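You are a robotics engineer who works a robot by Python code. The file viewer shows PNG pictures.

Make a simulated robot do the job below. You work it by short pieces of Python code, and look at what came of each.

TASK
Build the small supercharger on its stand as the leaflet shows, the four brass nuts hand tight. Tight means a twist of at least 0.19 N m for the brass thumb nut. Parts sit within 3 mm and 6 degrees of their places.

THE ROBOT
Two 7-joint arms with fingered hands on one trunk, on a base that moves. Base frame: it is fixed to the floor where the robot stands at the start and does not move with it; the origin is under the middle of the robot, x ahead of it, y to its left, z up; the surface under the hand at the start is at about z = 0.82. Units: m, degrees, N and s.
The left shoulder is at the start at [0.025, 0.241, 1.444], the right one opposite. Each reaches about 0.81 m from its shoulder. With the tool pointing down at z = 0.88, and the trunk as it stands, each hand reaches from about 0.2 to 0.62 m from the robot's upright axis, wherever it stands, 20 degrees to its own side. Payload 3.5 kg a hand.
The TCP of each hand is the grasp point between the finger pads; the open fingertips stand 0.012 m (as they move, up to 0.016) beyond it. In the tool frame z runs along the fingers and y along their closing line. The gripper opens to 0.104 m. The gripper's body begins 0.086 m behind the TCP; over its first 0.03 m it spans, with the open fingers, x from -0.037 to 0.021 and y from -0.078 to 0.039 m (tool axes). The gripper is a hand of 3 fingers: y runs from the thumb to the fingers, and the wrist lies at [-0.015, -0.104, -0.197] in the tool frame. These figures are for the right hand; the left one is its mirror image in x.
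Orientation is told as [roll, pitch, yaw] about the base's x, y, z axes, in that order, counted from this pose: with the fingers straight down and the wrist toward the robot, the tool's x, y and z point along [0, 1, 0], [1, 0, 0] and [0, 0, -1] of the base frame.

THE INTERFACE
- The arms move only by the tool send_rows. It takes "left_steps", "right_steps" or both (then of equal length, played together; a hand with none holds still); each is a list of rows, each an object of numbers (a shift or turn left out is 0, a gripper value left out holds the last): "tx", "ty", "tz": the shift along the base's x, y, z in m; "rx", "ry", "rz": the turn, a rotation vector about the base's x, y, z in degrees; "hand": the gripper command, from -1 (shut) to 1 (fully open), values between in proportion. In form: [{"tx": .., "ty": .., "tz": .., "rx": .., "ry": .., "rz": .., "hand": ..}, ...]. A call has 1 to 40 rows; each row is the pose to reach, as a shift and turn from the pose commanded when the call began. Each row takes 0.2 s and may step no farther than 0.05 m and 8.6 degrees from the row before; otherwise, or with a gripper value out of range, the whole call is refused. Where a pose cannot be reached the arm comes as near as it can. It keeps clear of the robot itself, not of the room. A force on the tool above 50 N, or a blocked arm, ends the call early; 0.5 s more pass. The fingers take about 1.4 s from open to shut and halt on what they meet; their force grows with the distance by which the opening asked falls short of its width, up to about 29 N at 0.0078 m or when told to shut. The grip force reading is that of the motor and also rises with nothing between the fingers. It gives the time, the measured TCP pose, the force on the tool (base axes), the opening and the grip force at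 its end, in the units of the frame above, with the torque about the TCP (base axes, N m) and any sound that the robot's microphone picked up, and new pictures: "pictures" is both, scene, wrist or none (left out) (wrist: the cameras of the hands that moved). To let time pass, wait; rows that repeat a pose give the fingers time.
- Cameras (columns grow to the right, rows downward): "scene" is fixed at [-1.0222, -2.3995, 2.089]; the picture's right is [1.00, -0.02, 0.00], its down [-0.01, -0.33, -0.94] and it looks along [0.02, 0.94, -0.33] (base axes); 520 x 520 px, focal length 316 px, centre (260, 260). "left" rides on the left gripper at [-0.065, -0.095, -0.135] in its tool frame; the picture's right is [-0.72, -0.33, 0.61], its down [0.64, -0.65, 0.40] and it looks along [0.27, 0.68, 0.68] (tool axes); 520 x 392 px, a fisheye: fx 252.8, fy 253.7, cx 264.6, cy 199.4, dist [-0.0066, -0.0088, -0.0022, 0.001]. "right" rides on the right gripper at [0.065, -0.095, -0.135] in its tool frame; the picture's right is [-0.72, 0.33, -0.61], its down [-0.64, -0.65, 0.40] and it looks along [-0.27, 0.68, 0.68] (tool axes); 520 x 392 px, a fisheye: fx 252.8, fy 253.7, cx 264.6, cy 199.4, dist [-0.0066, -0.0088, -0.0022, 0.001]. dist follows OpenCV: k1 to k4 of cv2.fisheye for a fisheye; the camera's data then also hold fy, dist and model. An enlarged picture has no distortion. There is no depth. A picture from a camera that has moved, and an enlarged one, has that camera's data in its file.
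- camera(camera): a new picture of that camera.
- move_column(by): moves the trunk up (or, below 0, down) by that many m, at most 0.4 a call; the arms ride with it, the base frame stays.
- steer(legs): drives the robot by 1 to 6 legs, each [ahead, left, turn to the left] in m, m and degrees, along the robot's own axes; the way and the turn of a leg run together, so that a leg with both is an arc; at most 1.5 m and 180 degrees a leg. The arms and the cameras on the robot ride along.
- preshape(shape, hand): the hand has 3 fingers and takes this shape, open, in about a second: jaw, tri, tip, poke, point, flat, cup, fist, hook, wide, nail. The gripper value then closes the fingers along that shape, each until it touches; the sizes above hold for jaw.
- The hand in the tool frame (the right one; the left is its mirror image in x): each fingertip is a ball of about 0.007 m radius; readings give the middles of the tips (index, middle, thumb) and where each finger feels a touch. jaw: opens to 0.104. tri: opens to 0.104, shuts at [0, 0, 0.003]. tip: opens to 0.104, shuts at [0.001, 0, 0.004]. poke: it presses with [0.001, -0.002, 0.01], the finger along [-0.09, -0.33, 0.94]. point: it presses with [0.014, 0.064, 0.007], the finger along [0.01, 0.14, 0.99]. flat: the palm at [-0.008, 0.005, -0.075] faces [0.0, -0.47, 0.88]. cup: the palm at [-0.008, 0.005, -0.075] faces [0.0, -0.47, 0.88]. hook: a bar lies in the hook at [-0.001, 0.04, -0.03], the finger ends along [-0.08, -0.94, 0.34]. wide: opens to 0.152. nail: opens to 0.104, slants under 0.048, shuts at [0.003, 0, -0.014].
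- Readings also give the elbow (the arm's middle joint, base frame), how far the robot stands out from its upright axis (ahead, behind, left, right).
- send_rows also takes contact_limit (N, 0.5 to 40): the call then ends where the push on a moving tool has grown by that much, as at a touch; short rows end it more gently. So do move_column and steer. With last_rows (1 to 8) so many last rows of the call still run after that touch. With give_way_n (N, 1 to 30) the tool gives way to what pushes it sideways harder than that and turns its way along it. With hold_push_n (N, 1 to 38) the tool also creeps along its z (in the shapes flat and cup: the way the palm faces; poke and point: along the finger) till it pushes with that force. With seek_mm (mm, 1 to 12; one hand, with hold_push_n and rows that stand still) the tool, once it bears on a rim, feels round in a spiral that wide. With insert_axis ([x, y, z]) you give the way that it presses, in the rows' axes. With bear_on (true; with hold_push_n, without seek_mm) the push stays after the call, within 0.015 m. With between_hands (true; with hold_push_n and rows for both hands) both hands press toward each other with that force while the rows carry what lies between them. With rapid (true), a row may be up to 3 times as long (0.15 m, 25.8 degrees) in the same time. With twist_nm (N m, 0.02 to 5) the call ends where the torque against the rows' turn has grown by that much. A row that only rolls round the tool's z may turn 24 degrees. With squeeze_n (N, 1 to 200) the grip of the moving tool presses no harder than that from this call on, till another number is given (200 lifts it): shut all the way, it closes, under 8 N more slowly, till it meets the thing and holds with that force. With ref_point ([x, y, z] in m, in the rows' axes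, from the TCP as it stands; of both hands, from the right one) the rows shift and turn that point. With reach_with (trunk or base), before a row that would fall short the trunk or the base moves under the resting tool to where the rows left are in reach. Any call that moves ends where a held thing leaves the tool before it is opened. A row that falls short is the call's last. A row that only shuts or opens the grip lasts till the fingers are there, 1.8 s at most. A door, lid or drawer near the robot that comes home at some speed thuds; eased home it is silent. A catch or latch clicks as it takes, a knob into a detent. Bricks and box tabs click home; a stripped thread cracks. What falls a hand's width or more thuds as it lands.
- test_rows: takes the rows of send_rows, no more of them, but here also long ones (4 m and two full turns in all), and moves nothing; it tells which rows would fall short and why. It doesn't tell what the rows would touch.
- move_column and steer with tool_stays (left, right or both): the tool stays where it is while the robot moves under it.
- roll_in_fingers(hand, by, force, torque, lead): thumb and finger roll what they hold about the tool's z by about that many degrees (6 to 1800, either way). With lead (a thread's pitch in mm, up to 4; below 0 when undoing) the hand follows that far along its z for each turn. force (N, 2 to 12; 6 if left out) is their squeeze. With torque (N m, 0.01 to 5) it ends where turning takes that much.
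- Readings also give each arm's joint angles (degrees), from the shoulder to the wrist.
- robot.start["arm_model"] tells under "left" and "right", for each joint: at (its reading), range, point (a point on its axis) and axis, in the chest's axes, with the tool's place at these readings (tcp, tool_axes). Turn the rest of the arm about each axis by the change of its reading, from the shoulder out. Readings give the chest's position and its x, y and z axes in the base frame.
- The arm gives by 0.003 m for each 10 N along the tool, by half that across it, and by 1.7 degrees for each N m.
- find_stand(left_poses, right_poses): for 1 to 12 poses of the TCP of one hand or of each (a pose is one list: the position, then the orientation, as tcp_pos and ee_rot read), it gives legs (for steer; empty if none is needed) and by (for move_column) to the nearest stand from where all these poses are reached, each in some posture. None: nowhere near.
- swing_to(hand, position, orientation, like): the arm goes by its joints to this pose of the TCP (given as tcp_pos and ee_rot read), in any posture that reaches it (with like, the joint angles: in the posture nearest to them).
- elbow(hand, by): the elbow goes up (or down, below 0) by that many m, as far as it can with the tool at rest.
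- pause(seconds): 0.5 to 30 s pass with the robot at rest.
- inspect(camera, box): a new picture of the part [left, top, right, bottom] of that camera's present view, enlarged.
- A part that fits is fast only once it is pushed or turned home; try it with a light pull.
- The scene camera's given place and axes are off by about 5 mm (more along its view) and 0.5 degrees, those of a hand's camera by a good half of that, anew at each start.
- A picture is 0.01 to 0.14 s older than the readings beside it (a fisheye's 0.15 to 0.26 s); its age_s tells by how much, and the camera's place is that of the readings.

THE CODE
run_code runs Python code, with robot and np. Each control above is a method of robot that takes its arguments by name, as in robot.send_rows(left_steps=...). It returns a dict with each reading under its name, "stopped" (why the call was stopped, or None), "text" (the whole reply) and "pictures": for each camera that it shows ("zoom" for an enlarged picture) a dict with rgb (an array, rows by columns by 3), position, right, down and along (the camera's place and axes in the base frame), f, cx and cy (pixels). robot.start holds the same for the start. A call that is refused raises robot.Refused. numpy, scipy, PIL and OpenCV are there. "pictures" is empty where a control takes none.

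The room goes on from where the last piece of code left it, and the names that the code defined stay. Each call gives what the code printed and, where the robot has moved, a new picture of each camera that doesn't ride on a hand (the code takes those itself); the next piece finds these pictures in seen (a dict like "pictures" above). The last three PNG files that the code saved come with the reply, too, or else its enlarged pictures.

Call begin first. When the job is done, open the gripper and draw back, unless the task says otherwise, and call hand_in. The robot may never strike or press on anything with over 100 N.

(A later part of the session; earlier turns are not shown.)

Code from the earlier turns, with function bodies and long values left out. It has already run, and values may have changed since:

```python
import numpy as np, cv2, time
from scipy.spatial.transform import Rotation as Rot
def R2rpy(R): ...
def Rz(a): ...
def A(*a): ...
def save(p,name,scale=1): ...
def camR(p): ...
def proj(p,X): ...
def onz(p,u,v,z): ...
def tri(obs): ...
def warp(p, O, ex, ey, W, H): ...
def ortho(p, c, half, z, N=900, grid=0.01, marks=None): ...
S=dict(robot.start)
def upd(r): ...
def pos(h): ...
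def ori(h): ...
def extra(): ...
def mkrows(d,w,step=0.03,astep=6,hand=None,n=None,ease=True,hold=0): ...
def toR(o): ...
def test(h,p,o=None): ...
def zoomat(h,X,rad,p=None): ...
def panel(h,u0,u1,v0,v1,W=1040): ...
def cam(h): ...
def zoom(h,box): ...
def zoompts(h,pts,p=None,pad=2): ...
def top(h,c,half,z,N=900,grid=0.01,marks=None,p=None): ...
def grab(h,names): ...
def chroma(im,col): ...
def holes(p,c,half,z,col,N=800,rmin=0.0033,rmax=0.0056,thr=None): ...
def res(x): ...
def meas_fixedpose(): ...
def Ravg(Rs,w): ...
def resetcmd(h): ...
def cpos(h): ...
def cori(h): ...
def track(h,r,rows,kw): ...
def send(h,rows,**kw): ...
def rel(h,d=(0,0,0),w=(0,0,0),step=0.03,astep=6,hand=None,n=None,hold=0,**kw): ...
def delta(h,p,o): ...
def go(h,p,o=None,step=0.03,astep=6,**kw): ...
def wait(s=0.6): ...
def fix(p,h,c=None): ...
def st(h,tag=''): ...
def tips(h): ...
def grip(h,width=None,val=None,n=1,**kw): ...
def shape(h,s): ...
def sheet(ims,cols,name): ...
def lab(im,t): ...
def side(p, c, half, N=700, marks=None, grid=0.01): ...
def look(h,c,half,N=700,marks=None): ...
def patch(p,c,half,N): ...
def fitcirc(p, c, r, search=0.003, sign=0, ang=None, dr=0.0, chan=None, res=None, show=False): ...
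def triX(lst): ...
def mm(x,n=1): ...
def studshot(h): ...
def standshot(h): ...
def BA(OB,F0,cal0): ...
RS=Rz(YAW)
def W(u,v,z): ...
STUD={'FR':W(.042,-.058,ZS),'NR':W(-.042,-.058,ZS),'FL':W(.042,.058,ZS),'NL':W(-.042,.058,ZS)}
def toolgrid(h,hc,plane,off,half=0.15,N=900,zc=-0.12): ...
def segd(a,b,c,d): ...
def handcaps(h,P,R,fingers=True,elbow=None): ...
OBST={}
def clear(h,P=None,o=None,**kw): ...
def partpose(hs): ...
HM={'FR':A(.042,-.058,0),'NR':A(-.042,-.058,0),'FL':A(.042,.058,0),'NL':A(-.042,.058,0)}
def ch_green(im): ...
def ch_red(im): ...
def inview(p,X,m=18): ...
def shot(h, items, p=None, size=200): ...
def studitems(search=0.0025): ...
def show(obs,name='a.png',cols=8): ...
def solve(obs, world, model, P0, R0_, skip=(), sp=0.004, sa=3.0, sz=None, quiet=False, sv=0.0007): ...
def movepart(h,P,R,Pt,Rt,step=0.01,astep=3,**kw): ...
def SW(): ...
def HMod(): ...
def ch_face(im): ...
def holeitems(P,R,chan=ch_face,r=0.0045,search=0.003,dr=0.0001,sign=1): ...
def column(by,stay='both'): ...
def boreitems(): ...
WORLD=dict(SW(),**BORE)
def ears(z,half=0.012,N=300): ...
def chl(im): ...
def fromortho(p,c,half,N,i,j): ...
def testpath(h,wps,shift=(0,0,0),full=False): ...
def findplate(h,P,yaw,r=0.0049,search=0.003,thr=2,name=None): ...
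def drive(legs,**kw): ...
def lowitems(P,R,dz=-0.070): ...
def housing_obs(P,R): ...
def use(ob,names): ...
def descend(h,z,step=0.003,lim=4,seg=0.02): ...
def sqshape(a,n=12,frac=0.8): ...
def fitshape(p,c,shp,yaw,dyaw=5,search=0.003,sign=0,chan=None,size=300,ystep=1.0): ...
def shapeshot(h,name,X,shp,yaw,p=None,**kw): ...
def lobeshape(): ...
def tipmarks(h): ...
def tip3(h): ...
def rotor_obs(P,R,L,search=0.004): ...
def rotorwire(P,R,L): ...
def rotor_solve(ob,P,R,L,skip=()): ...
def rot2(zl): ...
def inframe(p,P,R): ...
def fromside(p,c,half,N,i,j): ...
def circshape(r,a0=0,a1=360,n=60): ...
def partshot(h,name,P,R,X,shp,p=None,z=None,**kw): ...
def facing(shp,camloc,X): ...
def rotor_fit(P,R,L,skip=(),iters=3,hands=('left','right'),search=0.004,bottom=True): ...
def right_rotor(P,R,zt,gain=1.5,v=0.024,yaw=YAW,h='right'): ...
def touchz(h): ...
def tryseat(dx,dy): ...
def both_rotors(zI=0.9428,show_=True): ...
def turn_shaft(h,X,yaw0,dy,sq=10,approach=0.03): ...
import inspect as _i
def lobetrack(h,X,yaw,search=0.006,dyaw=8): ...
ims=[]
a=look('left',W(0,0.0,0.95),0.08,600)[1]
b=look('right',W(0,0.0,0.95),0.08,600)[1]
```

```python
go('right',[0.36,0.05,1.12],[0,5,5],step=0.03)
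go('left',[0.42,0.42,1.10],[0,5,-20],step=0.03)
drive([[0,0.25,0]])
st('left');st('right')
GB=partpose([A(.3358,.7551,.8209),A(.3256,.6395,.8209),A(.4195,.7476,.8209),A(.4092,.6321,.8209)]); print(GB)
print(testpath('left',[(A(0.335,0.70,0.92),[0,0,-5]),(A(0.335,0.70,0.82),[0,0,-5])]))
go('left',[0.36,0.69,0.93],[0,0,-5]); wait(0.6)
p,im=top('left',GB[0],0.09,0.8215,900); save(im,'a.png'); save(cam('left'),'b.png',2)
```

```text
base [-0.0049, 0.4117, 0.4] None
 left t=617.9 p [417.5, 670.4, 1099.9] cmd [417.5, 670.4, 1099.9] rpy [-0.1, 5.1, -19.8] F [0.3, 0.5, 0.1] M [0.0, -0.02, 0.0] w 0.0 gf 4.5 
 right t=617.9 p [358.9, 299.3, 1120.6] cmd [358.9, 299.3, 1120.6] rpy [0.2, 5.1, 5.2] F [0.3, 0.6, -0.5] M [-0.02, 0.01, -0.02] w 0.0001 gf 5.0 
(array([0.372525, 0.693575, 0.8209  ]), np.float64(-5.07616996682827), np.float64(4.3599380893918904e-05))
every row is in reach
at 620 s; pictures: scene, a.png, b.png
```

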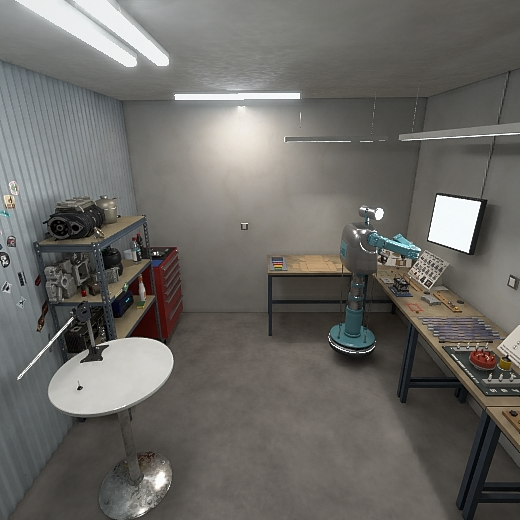

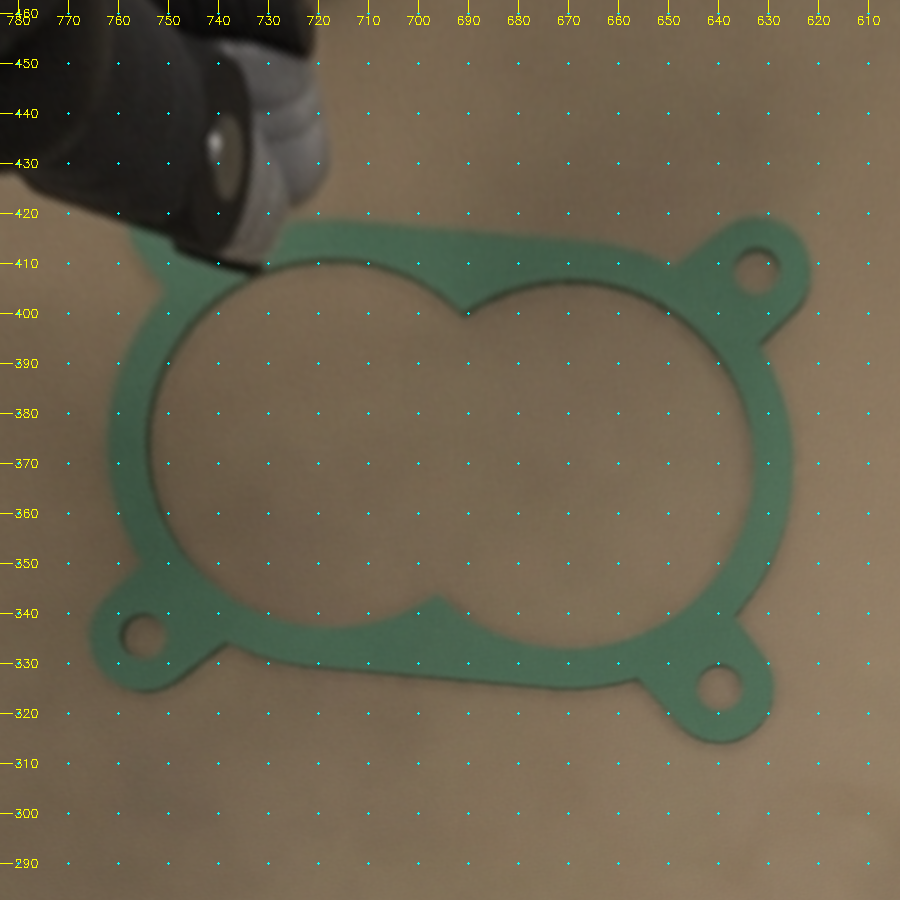

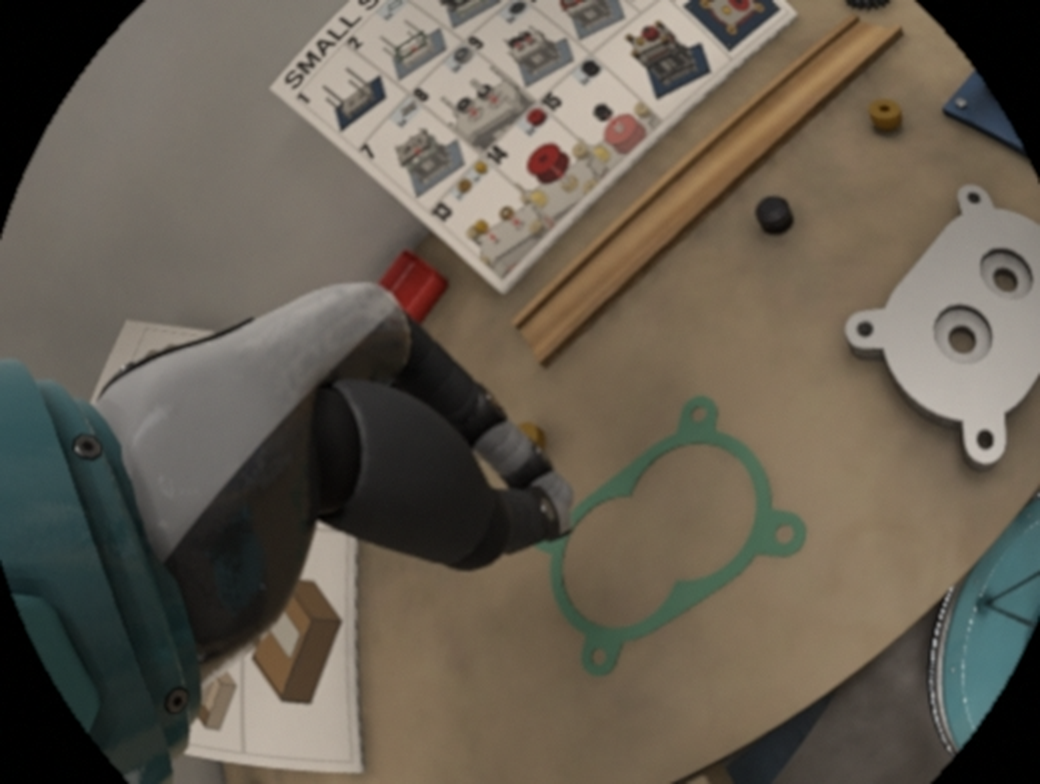

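```python
shape('left','nail'); grip('left',0.027,n=2,squeeze_n=5); tips('left'); st('left')
print(testpath('right',[(A(0.36,0.42,1.10),[0,0,50]),(A(0.36,0.52,0.98),[0,-15,80])]))
print(testpath('right',[(A(0.36,0.42,1.10),[0,0,50]),(A(0.38,0.54,0.93),[0,-20,75])]))
print(S['left_elbow'],S['right_elbow'])
```

```text
tips [[-1.9, 20.6, -12.8], [8.8, -4.3, -46.6], [-1.1, -21.1, -15.1]]
 left t=623.6 p [358.5, 692.2, 930.6] cmd [358.7, 690.4, 930.6] rpy [0.1, -0.2, -4.8] F [-0.1, -0.2, -0.1] M [0.01, -0.01, -0.01] w 0.0272 gf 0.1 
every row is in reach
every row is in reach
[0.0489, 0.9013, 1.1692] [0.2788, 0.0018, 1.2821]
at 624 s; pictures: scene
```

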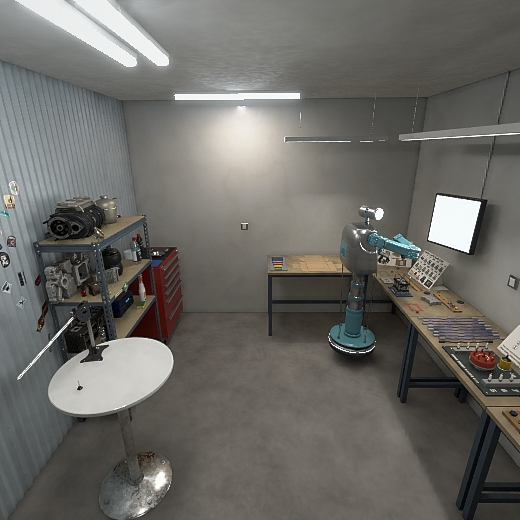

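```python
print(OBST.keys())
print(clear('right',[0.37,0.55,1.0],[0,-15,80]))
go('right',[0.36,0.42,1.12],[0,0,50]); go('right',[0.37,0.55,1.01],[0,-15,80]); wait(0.6)
print(S['right_elbow'])
X=cpos('left')+A(0,0,0.02)
a=look('right',X,0.06,700,tip3('left'))[1]; b=look('left',X,0.06,700,tip3('left'))[1]
sheet([a,b],2,'a.png')
```

```text
dict_keys(['FR', 'NR', 'FL', 'NL', 'shaft'])
[(136, 'fore', 'shaft'), (145, 'fore', 'NL'), (146, 'wrist', 'FL')]
[0.3097, 0.1292, 1.2183]
at 629 s; pictures: scene, a.png
```

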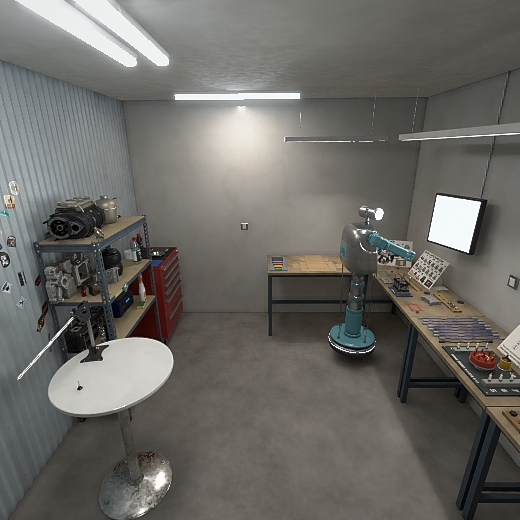

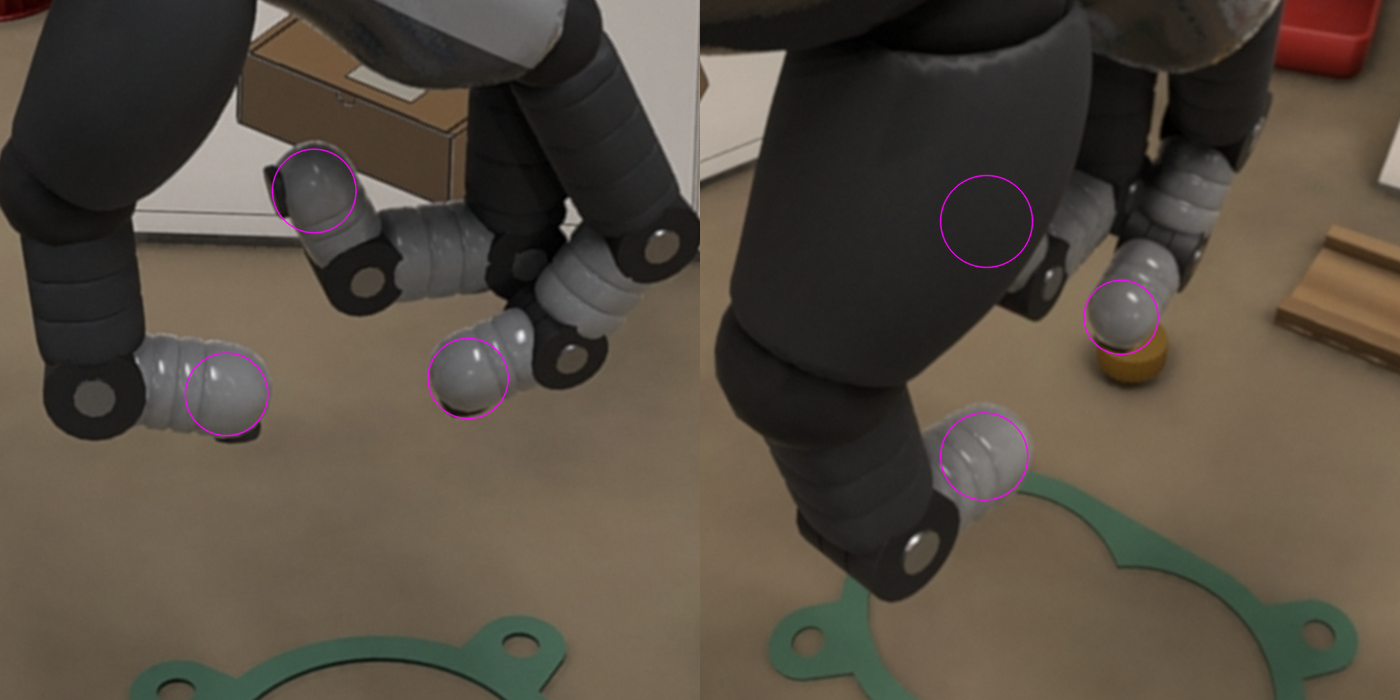

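```python
P=GB[0].copy(); P[2]=0.8215
P,yaw,n=findplate('left',P,GB[1],r=0.0045,name='c.png'); GP,GY=P,yaw
pick=P+Rz(yaw)@A(-0.037,0.002,0); print(mm(pick),yaw)
go('left',[pick[0],pick[1],0.86],[0,0,yaw],step=0.02); go('left',[pick[0],pick[1],0.822],step=0.006,contact_limit=3); wait(0.6); st('left')
go('right',[0.36,0.57,0.93],[0,-15,85]); wait(0.6)
X=A(pick[0],pick[1],0.828)
a=look('right',X,0.045,700,tip3('left'))[1]; b=look('left',X,0.045,700,tip3('left'))[1]
sheet([a,b],2,'a.png')
```

```text
res {'l:hFR': 0.1, 'l:hNR': 0.1, 'l:hNL': 0.1}
  view err [('left', [-0.0, -0.0, -0.0])]
  part [372.71, 694.0, 821.5] rot [-0.    0.   -5.08] sd [0.74, 0.73, 0.28] [0.1  0.1  0.15]
[336.0, 699.3, 821.5] -5.077446165691133
 left t=632.5 p [335.8, 698.4, 821.6] cmd [336.0, 699.0, 821.9] rpy [0.1, -0.2, -5.3] F [0.5, 0.2, -0.7] M [0.01, 0.02, 0.01] w 0.0272 gf 0.0
at 634 s; pictures: scene, c.png, a.png
```

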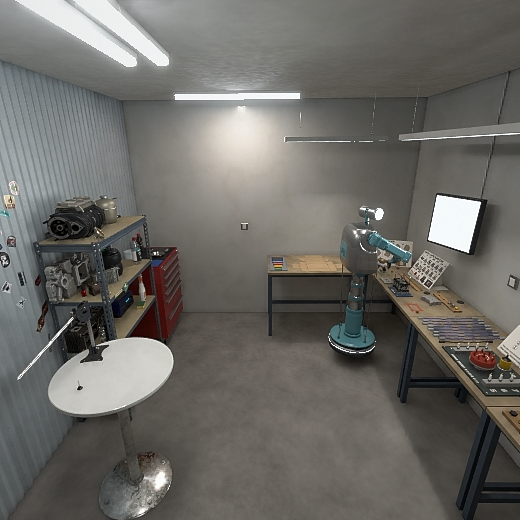

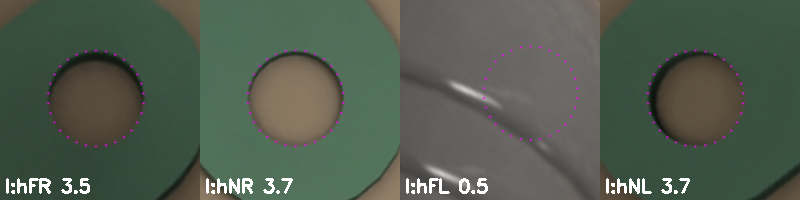

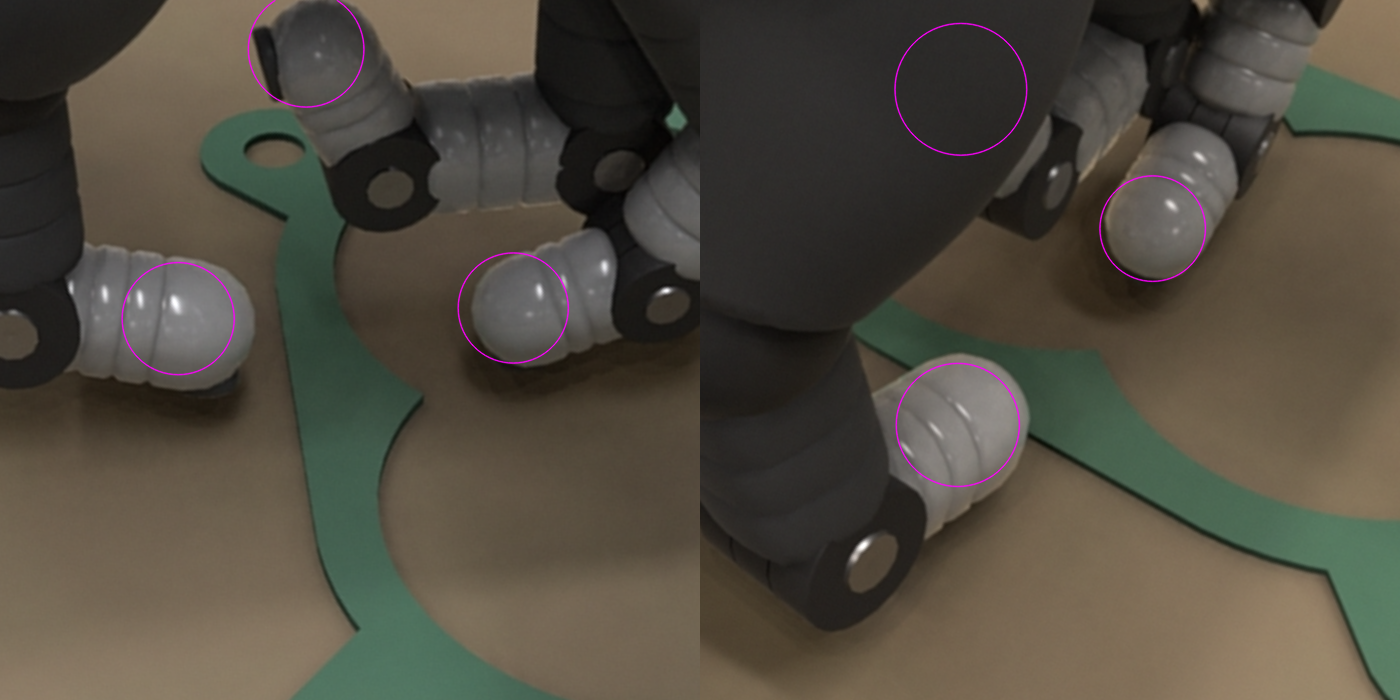

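```python
rel('left',[0,0,-0.003],step=0.002,contact_limit=3); st('left')
send('left',[{}]*10,hold_push_n=3); st('left'); tips('left'); print(mm(touchz('left')))
a=look('right',X,0.035,600,tip3('left'))[1]
send('left',[{'hand':-1.0}]*3,hold_push_n=3,squeeze_n=5); st('left'); tips('left'); print(mm(touchz('left'))); extra()
b=look('right',X,0.035,600,tip3('left'))[1]; c=look('left',X,0.035,600)[1]
sheet([a,b,c],3,'a.png')
```

```text
left t=635.0 p [335.9, 698.4, 818.9] cmd [336.0, 699.0, 818.9] rpy [0.1, -0.2, -5.3] F [0.9, -0.8, 0.0] M [0.01, 0.01, -0.02] w 0.0272 gf 0.1 
 left t=637.4 p [338.6, 700.1, 814.1] cmd [338.6, 700.1, 814.1] rpy [-0.1, -0.4, -5.3] F [1.4, 0.6, 4.3] M [-0.01, -0.07, 0.0] w 0.027 gf 0.0 
   tips [[-1.7, 21.1, -13.9], [8.8, -4.3, -46.6], [-1.6, -21.2, -14.8]]
[[-6.7, 16.9, -6.6]]
 left t=638.7 p [337.9, 698.9, 812.5] cmd [337.9, 698.9, 812.5] rpy [-0.1, -0.3, -5.3] F [-0.8, -0.2, 5.1] M [-0.04, -0.02, -0.01] w 0.0124 gf 5.4 
   tips [[-3.0, 11.2, -14.0], [8.6, -4.5, -48.6], [-2.0, -15.4, -14.9]]
[[-5.1, 9.5, -8.4], [-1.0, -10.2, -7.8]]
   > left_touch: [[-0.0051, 0.0095, -0.0084], -, [-0.001, -0.0102, -0.0078]]
   > left joints allow a turn about the tool's z of: [40.0, -80.0]
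at 639 s; pictures: scene, a.png
```

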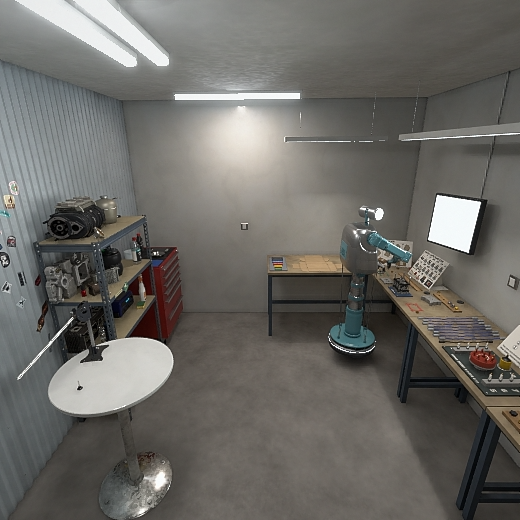

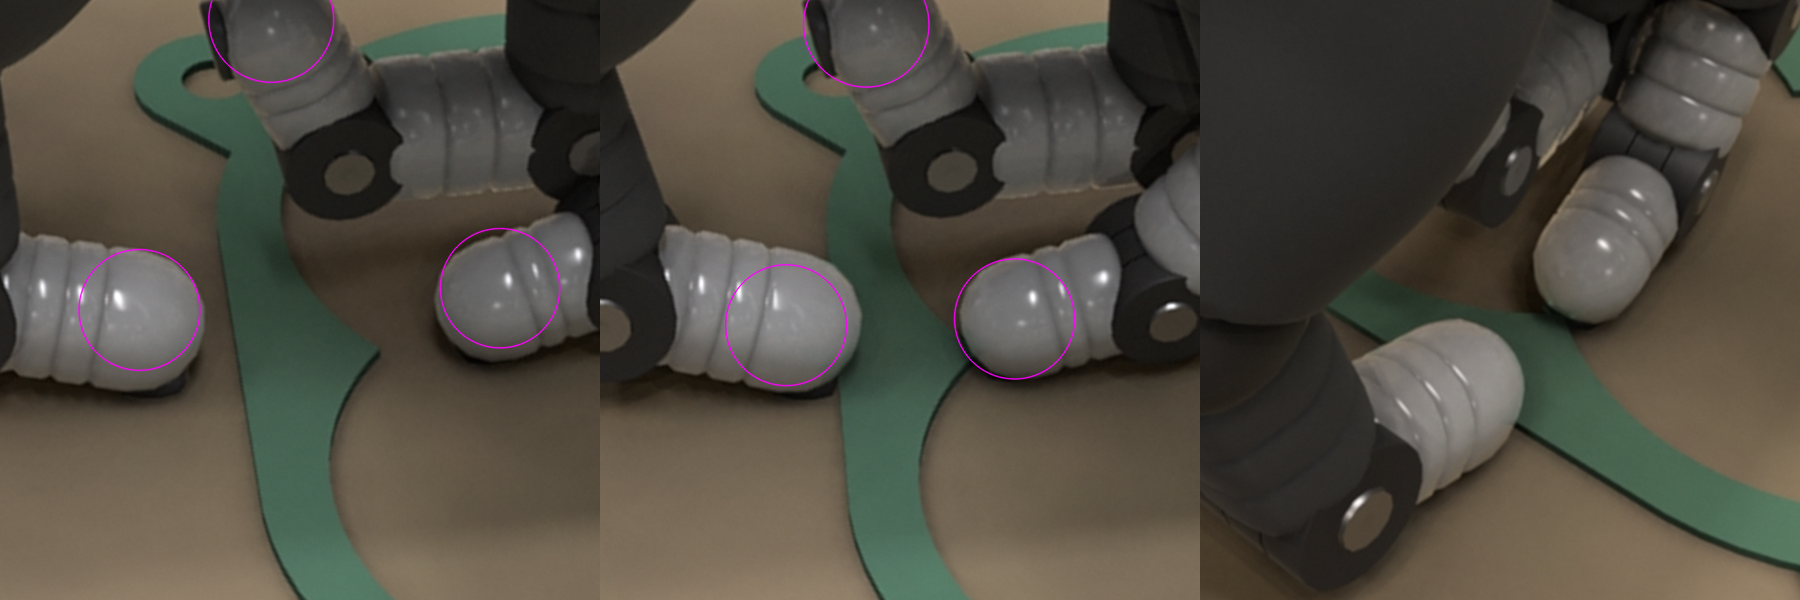

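```python
rel('left',[0,0,0.010],step=0.005); wait(0.6); st('left'); tips('left'); print(mm(touchz('left')))
Xc=GP+A(0,0,0.008)
a=look('right',Xc,0.085,700)[1]; b=look('left',Xc,0.085,700)[1]; c=look('right',X+A(0,0,0.008),0.025,700)[1]
sheet([a,b,c],3,'a.png')
```

```text
left t=640.2 p [338.4, 700.0, 820.7] cmd [338.0, 699.3, 821.5] rpy [0.1, -0.1, -5.3] F [0.5, 0.3, -0.9] M [0.03, 0.01, 0.01] w 0.0104 gf 2.7 
   tips [[-3.1, 11.9, -12.6], [8.7, -2.7, -54.0], [-2.4, -14.2, -15.0]]
[[-4.2, 8.0, -6.5], [-1.4, -9.1, -6.7]]
at 640 s; pictures: scene
```

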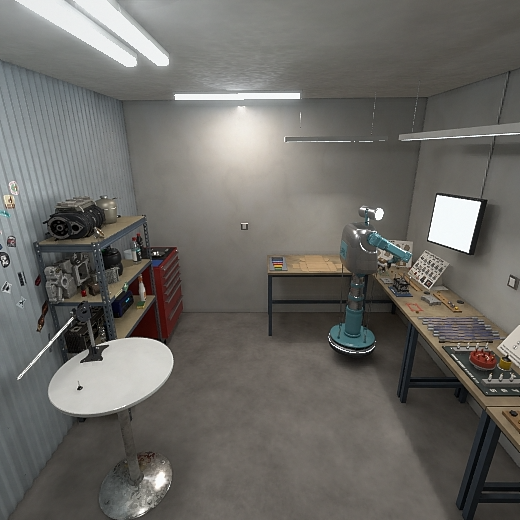

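View /tmp/a.png

```text
The path /tmp/a.png does not exist. Please provide a valid path.
```

```python
sheet([a,b],2,'a.png'); save(c,'b.png')
```

```text
at 640 s; pictures: a.png, b.png
```

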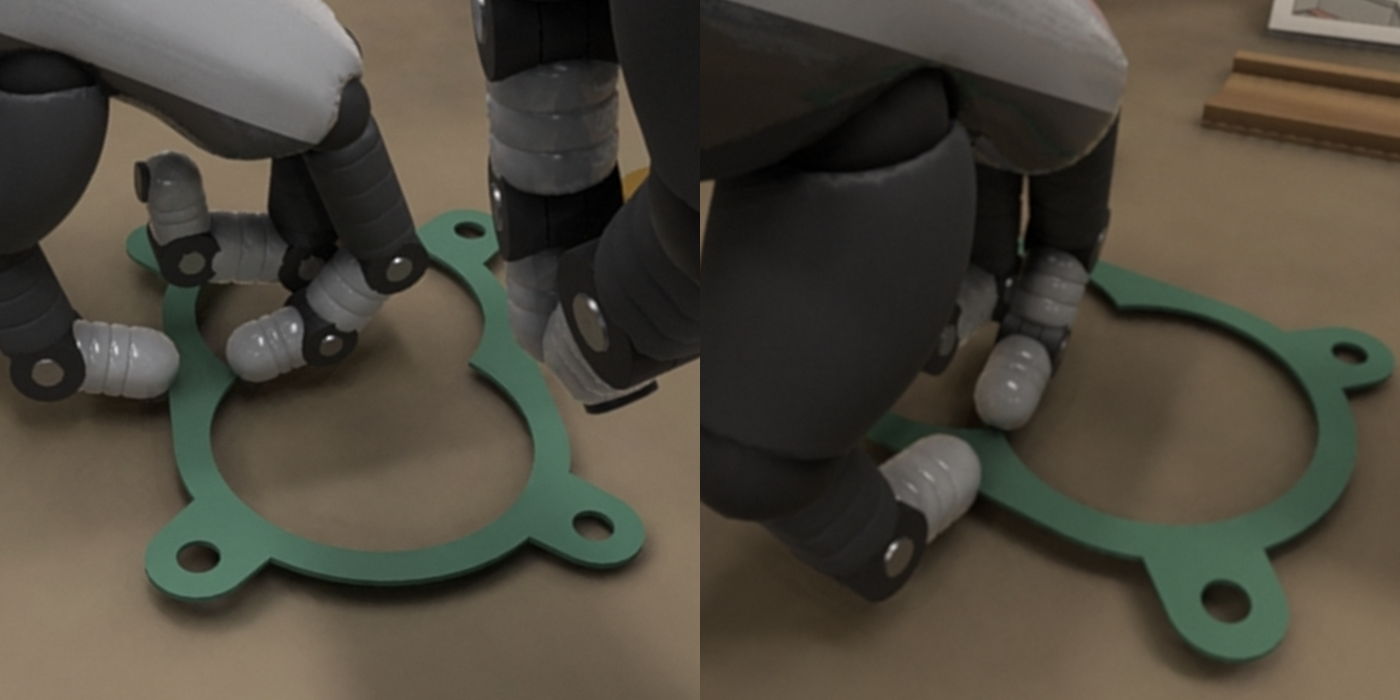

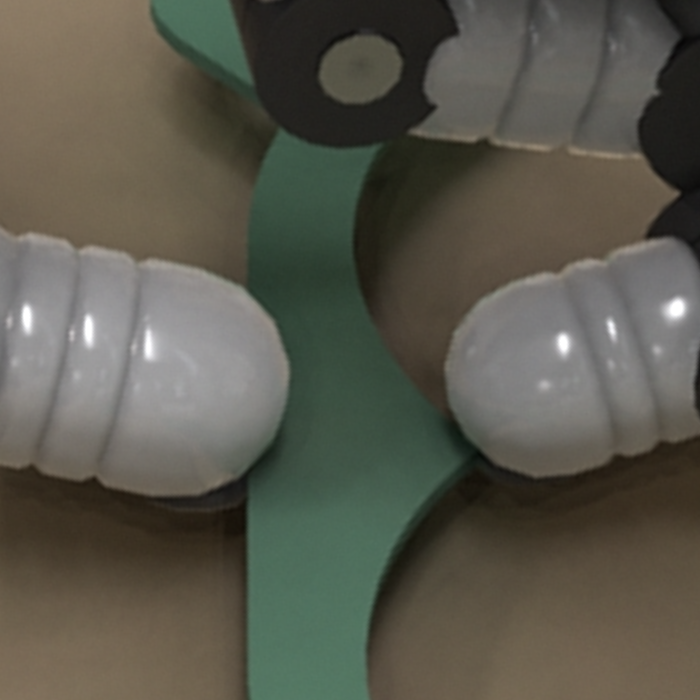

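```python
rel('left',[0,0,0.02],step=0.006); wait(0.8); st('left'); tips('left'); print(mm(touchz('left')))
Xc=GP+A(0,0,0.026)
a=look('right',Xc,0.085,700,[list(Xc+Rz(GY)@v)+[0.0045] for v in HM.values()])[1]; b=look('left',Xc,0.085,700,[list(Xc+Rz(GY)@v)+[0.0045] for v in HM.values()])[1]
sheet([a,b],2,'a.png')
```

```text
left t=642.3 p [337.1, 699.5, 841.0] cmd [337.7, 699.4, 841.4] rpy [0.1, -0.1, -5.3] F [-0.2, 0.3, 0.2] M [-0.01, 0.02, -0.02] w 0.0104 gf 2.7 
   tips [[-3.1, 11.9, -12.6], [8.7, -2.7, -54.0], [-2.4, -14.2, -15.0]]
[[-3.9, 7.5, -6.8], [-2.5, -9.7, -8.0]]
at 642 s; pictures: scene, a.png
```

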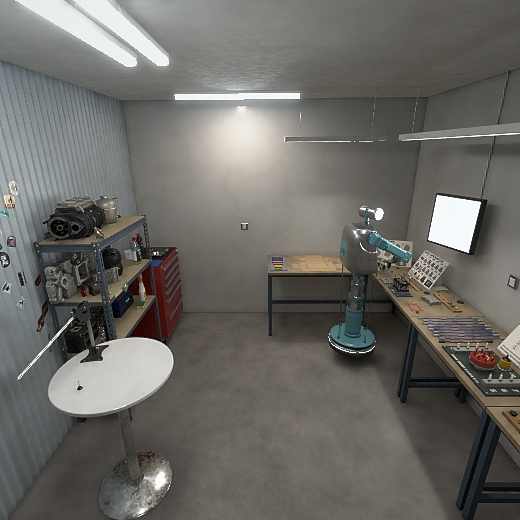

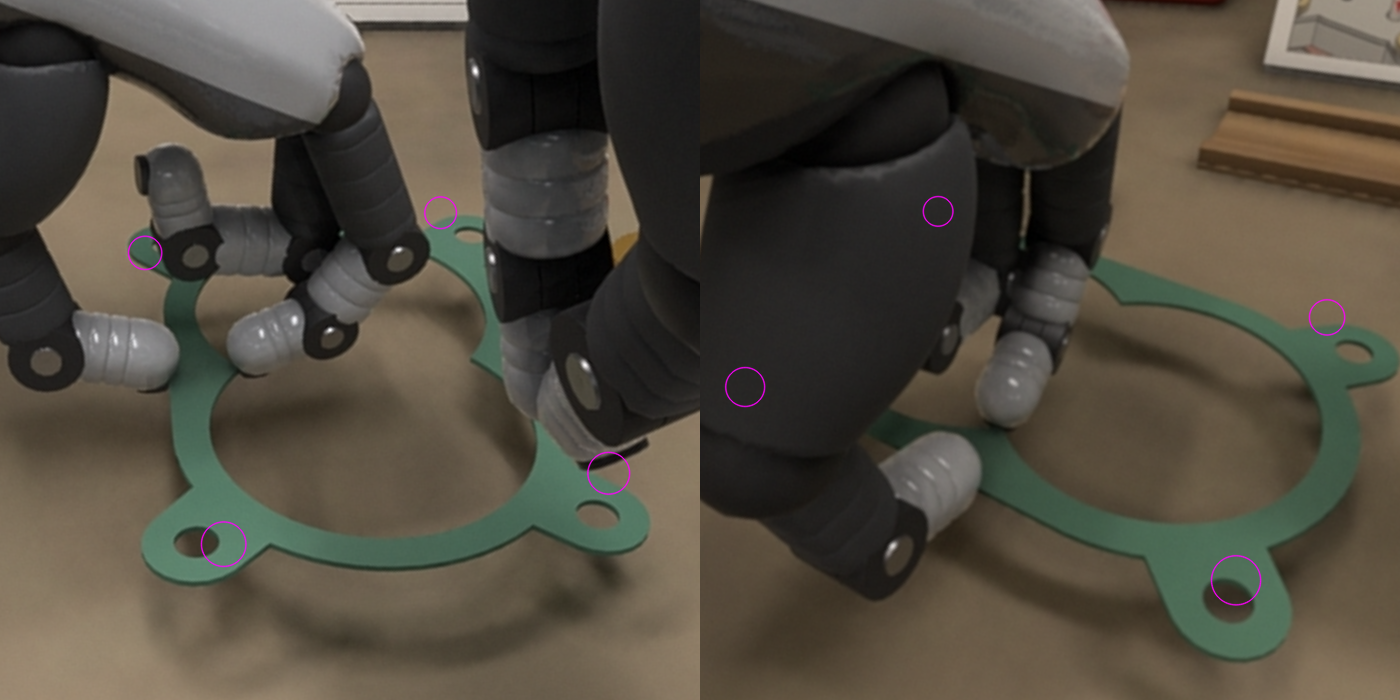

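```python
src='''
def pick(p,c,half,N,name,i,j,sig=0.0004):
    _,Y=fromside(p,c,half,N,i,j); return dict(name=name,h=p['h'],p=p,Y=Y,uv=proj(p,Y),t=S['time'],sig=sig)
def plate_fit(P,R,names,r=0.0045,search=0.002,iters=2,studs=(),sa=(5,5,5),chan=ch_face,sign=1,model=None,extra_obs=(),size=200,fname='a.png'):
    model=model or HMod(); names=names.split(); hands=[h for h in('left','right') if any(n[0]==h[0] for n in names+list(studs.split() if studs else []))]
    ps={h:cam(h) for h in hands}; so=[o for h in hands for o in shot(h,[it for it in studitems() if studs and h[0]+':'+it[0] in studs.split()],ps[h],size=size)]
    Z={}
    for it in range(iters):
        ob=[]
        for n in names:
            h='left' if n[0]=='l' else 'right'; k=n[2:]; rr=r[k] if isinstance(r,dict) else r
            o=partshot(h,k,P,R,model[k],circshape(rr),ps[h],Z.get(n),dyaw=0,search=search,sign=sign,chan=chan,size=size); Z[n]=o['p']; ob.append(o)
        P,R=solve(so+ob+list(extra_obs),WORLD,model,P,R,sa=sa,quiet=it<iters-1); search=min(search,0.0015)
    show(so+ob,fname,7); return P,R
def inhand(h,P,R): return cori(h).T@(P-cpos(h)),cori(h).T@R
def held(h,G): return cpos(h)+cori(h)@G[0],cori(h)@G[1]
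def toolfor(G,P,R):
    Rt=R@G[1].T; return P-Rt@G[0],Rt
def eul(R): return np.round(Rot.from_matrix(R).as_euler('xyz',degrees=True),2).tolist()
'''
open('lib11.py','w').write(src); exec(src)
pr,_=look('right',Xc,0.085,700); pl,_=look('left',Xc,0.085,700)
ob=[pick(pr,Xc,0.085,700,'hNR',196,542),pick(pr,Xc,0.085,700,'hFR',597,514),pick(pr,Xc,0.085,700,'hFL',468,234),pick(pl,Xc,0.085,700,'hNR',529,600),pick(pl,Xc,0.085,700,'hFR',654,351)]
P,R=solve(ob,{},HMod(),Xc,Rz(GY),sp=0.01,sa=10)
P,R=plate_fit(P,R,'r:hNR r:hFR l:hNR l:hFR r:hFL')
G=inhand('left',P,R); print(mm(G[0]), R2rpy(toolfor(G,P,RS)[1]))
```

```text
res {'r:hNR': 0.1, 'r:hFR': 0.2, 'r:hFL': 0.1, 'l:hNR': 0.2, 'l:hFR': 0.3}
  view err [('right', [-0.1, -0.0, -0.1]), ('left', [0.1, 0.1, 0.1])]
  part [372.24, 689.42, 846.98] rot [  0.11   3.4  -10.78] sd [0.85, 0.71, 1.07] [0.54 0.61 0.31]
  res {'r:hNR': 0.1, 'r:hFR': 0.1, 'l:hNR': 0.2, 'l:hFR': 0.3, 'r:hFL': 0.2}
  view err [('right', [-0.1, -0.0, -0.1]), ('left', [0.1, 0.0, 0.1])]
  part [372.46, 689.48, 847.03] rot [  0.02   3.25 -10.97] sd [0.65, 0.56, 0.74] [0.24 0.26 0.13]
[-6.6, 35.6, -5.6] [-0.37046938 -3.4016815   3.4087046 ]
at 642 s; pictures: a.png
```

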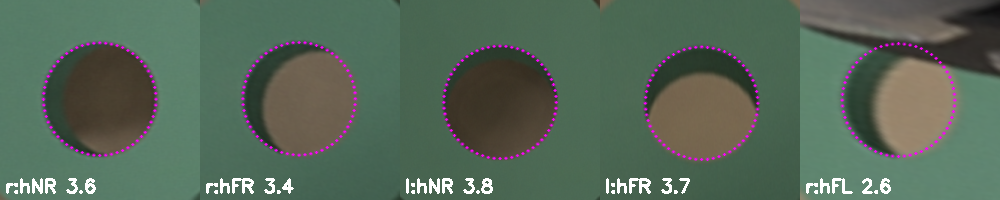

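```python
def t2(a,b): 
    X,e=triX([fromside(pr,Xc,0.085,700,*a),fromside(pl,Xc,0.085,700,*b)]); return X,e
for nm,a_,b_ in (('DIP',(331,337),(362,343)),('PIP',(398,258),(402,237)),('MCP',(350,105),(420,110)),('thumbIP',(44,362),(198,553))):
    X_,e=t2(a_,b_); print(nm,mm(cori('left').T@(X_-cpos('left'))),'in gasket frame',mm(R.T@(X_-P)),mm(e))
```

```text
DIP [-8.2, 29.3, -15.3] in gasket frame [-6.7, -2.1, 9.4] [0.2, 0.2]
PIP [-10.6, 44.5, -35.8] in gasket frame [7.4, -3.0, 30.7] [0.1, 0.1]
MCP [-17.4, 31.0, -75.4] in gasket frame [-7.6, -11.2, 69.5] [2.7, 2.7]
thumbIP [-8.9, -36.2, -21.0] in gasket frame [-72.0, -9.3, 11.2] [0.2, 0.2]
at 642 s; pictures: none, as the robot has not moved
```

```python
go('right',[0.36,0.50,1.12],[0,-5,70],step=0.02); go('right',[0.40,0.30,1.14],[0,0,50])
Tp,To=toolfor(G,W(0,0,1.06),RS); print(mm(Tp),R2rpy(To))
go('left',[0.335,0.68,1.08],To,step=0.015); st('left')
go('left',[Tp[0],0.55,1.08],To,step=0.015); st('left')
drive([[0,-0.25,0]]); st('left'); st('right'); print(mm(touchz('left')))
print(testpath('left',[(Tp,To),(Tp-A(0,0,0.11),To)]))
print(testpath('right',[(A(0.47,0.19,1.04),[0,0,100])]))
```

```text
[313.4, 244.4, 1052.3] [-0.37046938 -3.4016815   3.4087046 ]
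   (cmd reset left, off by [  1.3   5.4 -60.9])
!! go left err [-0.0013 -0.0054  0.0609] [-0.2 -1.   2. ] None
   > left_touch: [[-0.004, 0.0075, -0.0077], -, [-0.0057, -0.0099, -0.0084]]
   > left hand out of reach, approached as far as the arm can: row 13 (row 13: joint 4 at its end (1 is at the shoulder); short by 0.015 m and 1.0 degrees)
   > left joints allow a turn about the tool's z of: [250.0, 0.0]
 left t=649.8 p [336.3, 685.4, 1019.1] cmd [336.3, 685.4, 1019.1] rpy [-0.1, -2.4, 1.4] F [0.3, 0.0, -0.3] M [0.01, 0.03, 0.0] w 0.0107 gf 3.0 
   (cmd reset left, off by [ 23.7 132.4 -62.6])
!! go left err [-0.0237 -0.1324  0.0626] [-0.2 -1.   2. ] None
   > left_touch: [[-0.0038, 0.007, -0.0084], -, [-0.0047, -0.0102, -0.0086]]
   > left hand out of reach, approached as far as the arm can: row 1 (row 1: joint 4 at its end (1 is at the shoulder); short by 0.012 m and 0.0 degrees)
   > left joints allow a turn about the tool's z of: [250.0, 0.0]
 left t=650.6 p [337.1, 682.4, 1017.4] cmd [337.1, 682.4, 1017.4] rpy [-0.1, -2.4, 1.4] F [0.6, -0.7, 0.3] M [-0.03, 0.03, 0.04] w 0.0107 gf 3.2 
base [0.0045, 0.165, 0.5] None
   > left_touch: [[-0.0042, 0.0072, -0.0081], -, [-0.0048, -0.0103, -0.0078]]
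 left t=652.8 p [338.2, 435.9, 1018.5] cmd [338.2, 435.9, 1018.5] rpy [-0.1, -2.3, 1.5] F [0.3, -0.6, 1.1] M [0.03, 0.01, 0.02] w 0.0107 gf 3.0 
 right t=652.8 p [402.3, 52.9, 1139.0] cmd [402.3, 52.9, 1139.0] rpy [-0.1, 0.1, 50.0] F [0.2, -1.0, 0.6] M [-0.01, -0.03, 0.02] w 0.0001 gf 5.0 
[[-4.2, 7.2, -8.1], [-4.8, -10.3, -7.8]]
left hand would fall short: row 1, 2 (row 1: joint 4 at its end (1 is at the shoulder); short by 0.193 m and 3.0 degrees; another posture of the arm reaches the last pose; with reach_with the robot looks for a place from which the rows are in reach)
every row is in reach
at 653 s; pictures: scene
```

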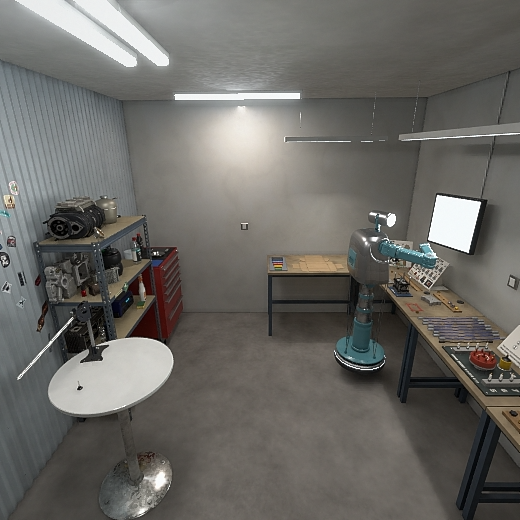

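```python
src='''
class Halt(Exception): pass
def go(h,p,o=None,step=0.03,astep=6,strict=True,check=True,**kw):
    if check:
        t=test(h,p,o)
        if not t.startswith('every row'): raise Halt('go '+h+' would fall short: '+t[:400])
    d,w=delta(h,p,o); r=rel(h,d,w,step,astep,**kw)
    d,w=delta(h,p,o)
    if r['stopped'] or np.linalg.norm(d)>0.004 or np.linalg.norm(w)>1.5:
        print('!! go',h,'err',np.round(d,4),np.round(w,1),r['stopped']); extra(); st(h)
        if strict: raise Halt('go fell short')
    return r
'''
open('lib12.py','w').write(src); exec(src)
column(0.1); st('left'); print(S['left_joints'] if 'left_joints' in S else [k for k in S])
print(testpath('left',[(A(0.335,0.435,1.055),To),(Tp,To),(Tp-A(0,0,0.11),To)]))
print(testpath('right',[(A(0.47,0.19,1.04),[0,0,100])]))
```

```text
> left_touch: [[-0.0048, 0.0073, -0.008], -, [-0.0049, -0.01, -0.0087]]
chest [0.0051, 0.1639, 1.4429]
 left t=655.0 p [338.9, 435.5, 1017.9] cmd [338.9, 435.5, 1017.9] rpy [-0.4, -2.3, 1.5] F [0.4, -0.9, 0.2] M [0.01, 0.0, -0.06] w 0.0107 gf 3.1 
['stopped', 'text', 'time', 'left_tcp_pos', 'left_ee_rot', 'left_wrist_force', 'left_moment', 'left_width', 'left_finger_force', 'left_shape', 'left_fingertips', 'left_joint angles', 'left_elbow', 'right_tcp_pos', 'right_ee_rot', 'right_wrist_force', 'right_moment', 'right_width', 'right_finger_force', 'right_shape', 'right_fingertips', 'right_joint angles', 'right_elbow', 'trunk travel left (down, up)', 'robot x, y, heading', 'stands out', 'chest position', 'chest axes', 'pictures', 'arm_model', "left joints allow a turn about the tool's z of", "right joints allow a turn about the tool's z of", 'left_mean force', 'right_mean force', 'left hand out of reach, approached as far as the arm can', 'left_touch', 'stopped in row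 4 (left hand)', 'stopped in row 9 (left hand)', 'right_touch', 'stopped in row 3 (right hand)', 'stopped in row 10 (right hand)', 'stopped in row 4 (right hand)', 'stopped in row 12 (right hand)', 'stopped in row 6 (right hand)', 'stopped in row 1 (right hand)']
every row is in reach
every row is in reach
at 655 s; pictures: scene
```

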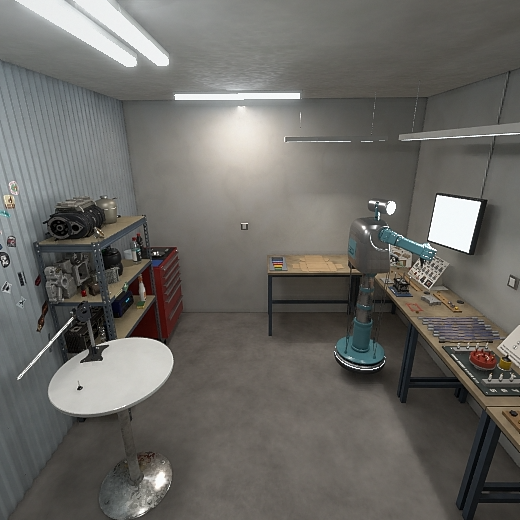

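```python
go('left',[0.335,0.435,1.053],To,step=0.012); go('left',Tp,To,step=0.015); st('left')
go('right',[0.47,0.10,1.10],[0,0,85]); go('right',[0.475,0.18,1.05],[0,0,100],step=0.015); wait(0.8)
P,R=held('left',G); print(mm(P),eul(R))
mk=[list(P+R@v)+[0.0045] for v in HM.values()]+[list(x)+[0.003] for x in STUD.values()]
Xc=W(0,0,1.02)
a=look('right',Xc,0.10,700,mk)[1]; b=look('left',Xc,0.10,700,mk)[1]
sheet([a,b],2,'a.png')
```

```text
left t=659.6 p [313.5, 243.5, 1052.3] cmd [313.5, 244.1, 1052.3] rpy [-0.3, -3.6, 3.2] F [0.0, -0.8, 0.1] M [-0.01, 0.03, 0.0] w 0.0107 gf 2.7 
[349.0, 239.5, 1060.0] [0.03, -0.06, -2.34]
at 664 s; pictures: scene, a.png
```

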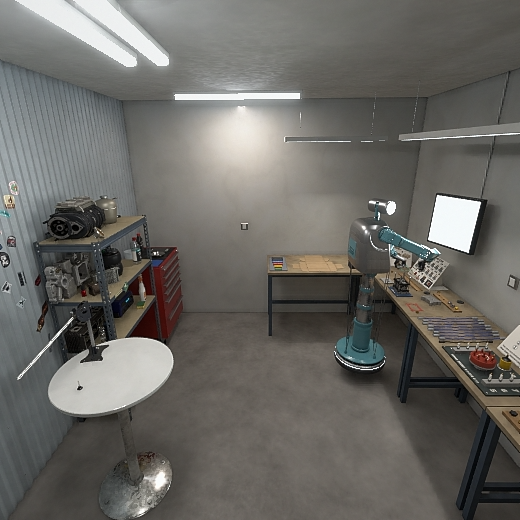

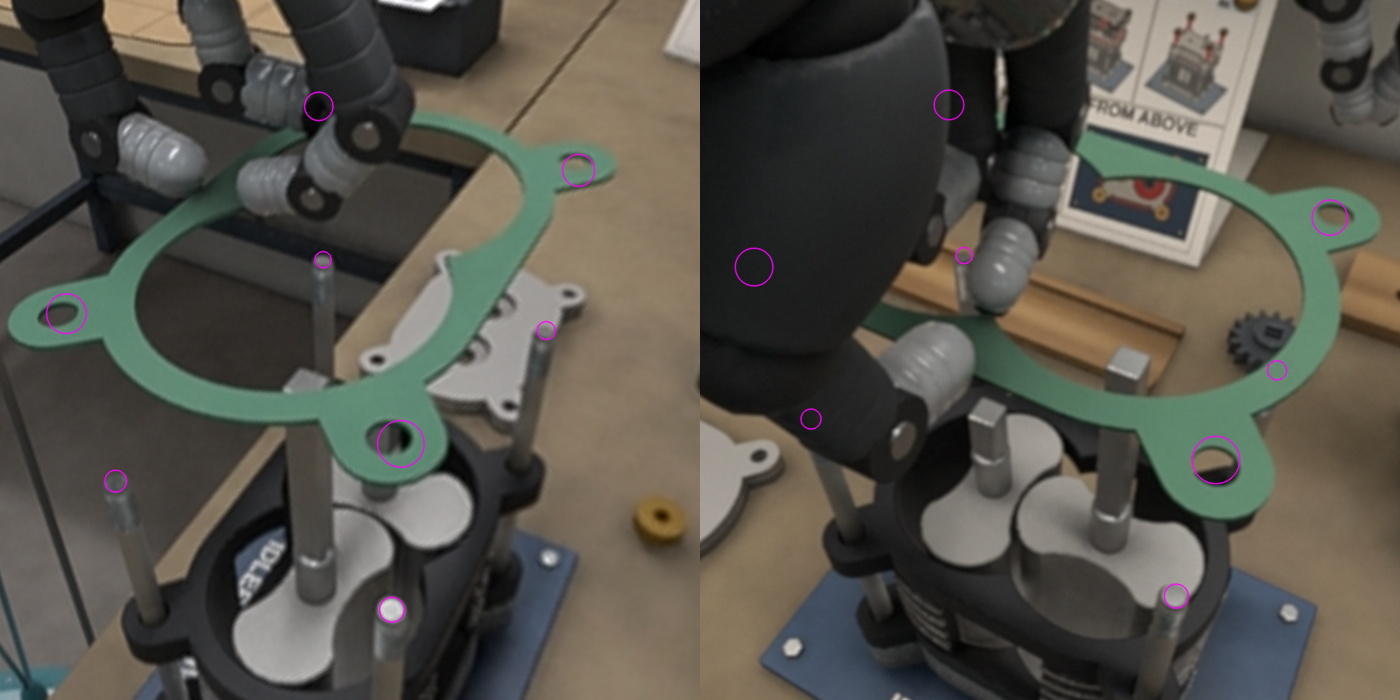

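```python
go('left',cpos('left')-A(0,0,0.033),step=0.006,contact_limit=3); wait(0.8)
P,R=held('left',G)
P,R=plate_fit(P,R,'r:hNR r:hFR l:hNR l:hFR r:hFL',studs='r:sNR r:sFR r:sFL r:sNL l:sNR l:sFR l:sFL',search=0.003,iters=3)
print('off',mm(P-W(0,0,P[2])),eul(RS.T@R))
```

```text
res {'l:sFR': 11.3, 'l:sNR': 0.3, 'l:sFL': 4.1, 'r:sFR': 0.7, 'r:sNR': 0.9, 'r:sFL': 0.8, 'r:sNL': 2.6, 'r:hNR': 0.9, 'r:hFR': 1.2, 'l:hNR': 0.7, 'l:hFR': 0.9, 'r:hFL': 0.9}
  view err [('left', [-1.6, -0.6, 2.6]), ('right', [0.5, -0.4, 0.8])]
  part [348.55, 239.52, 1029.38] rot [ 0.49 -2.24 -2.45] sd [0.16, 0.16, 0.23] [0.2  0.23 0.12]
off [-0.4, -0.4, 0.0] [0.49, -2.24, -0.17]
at 666 s; pictures: scene, a.png
```

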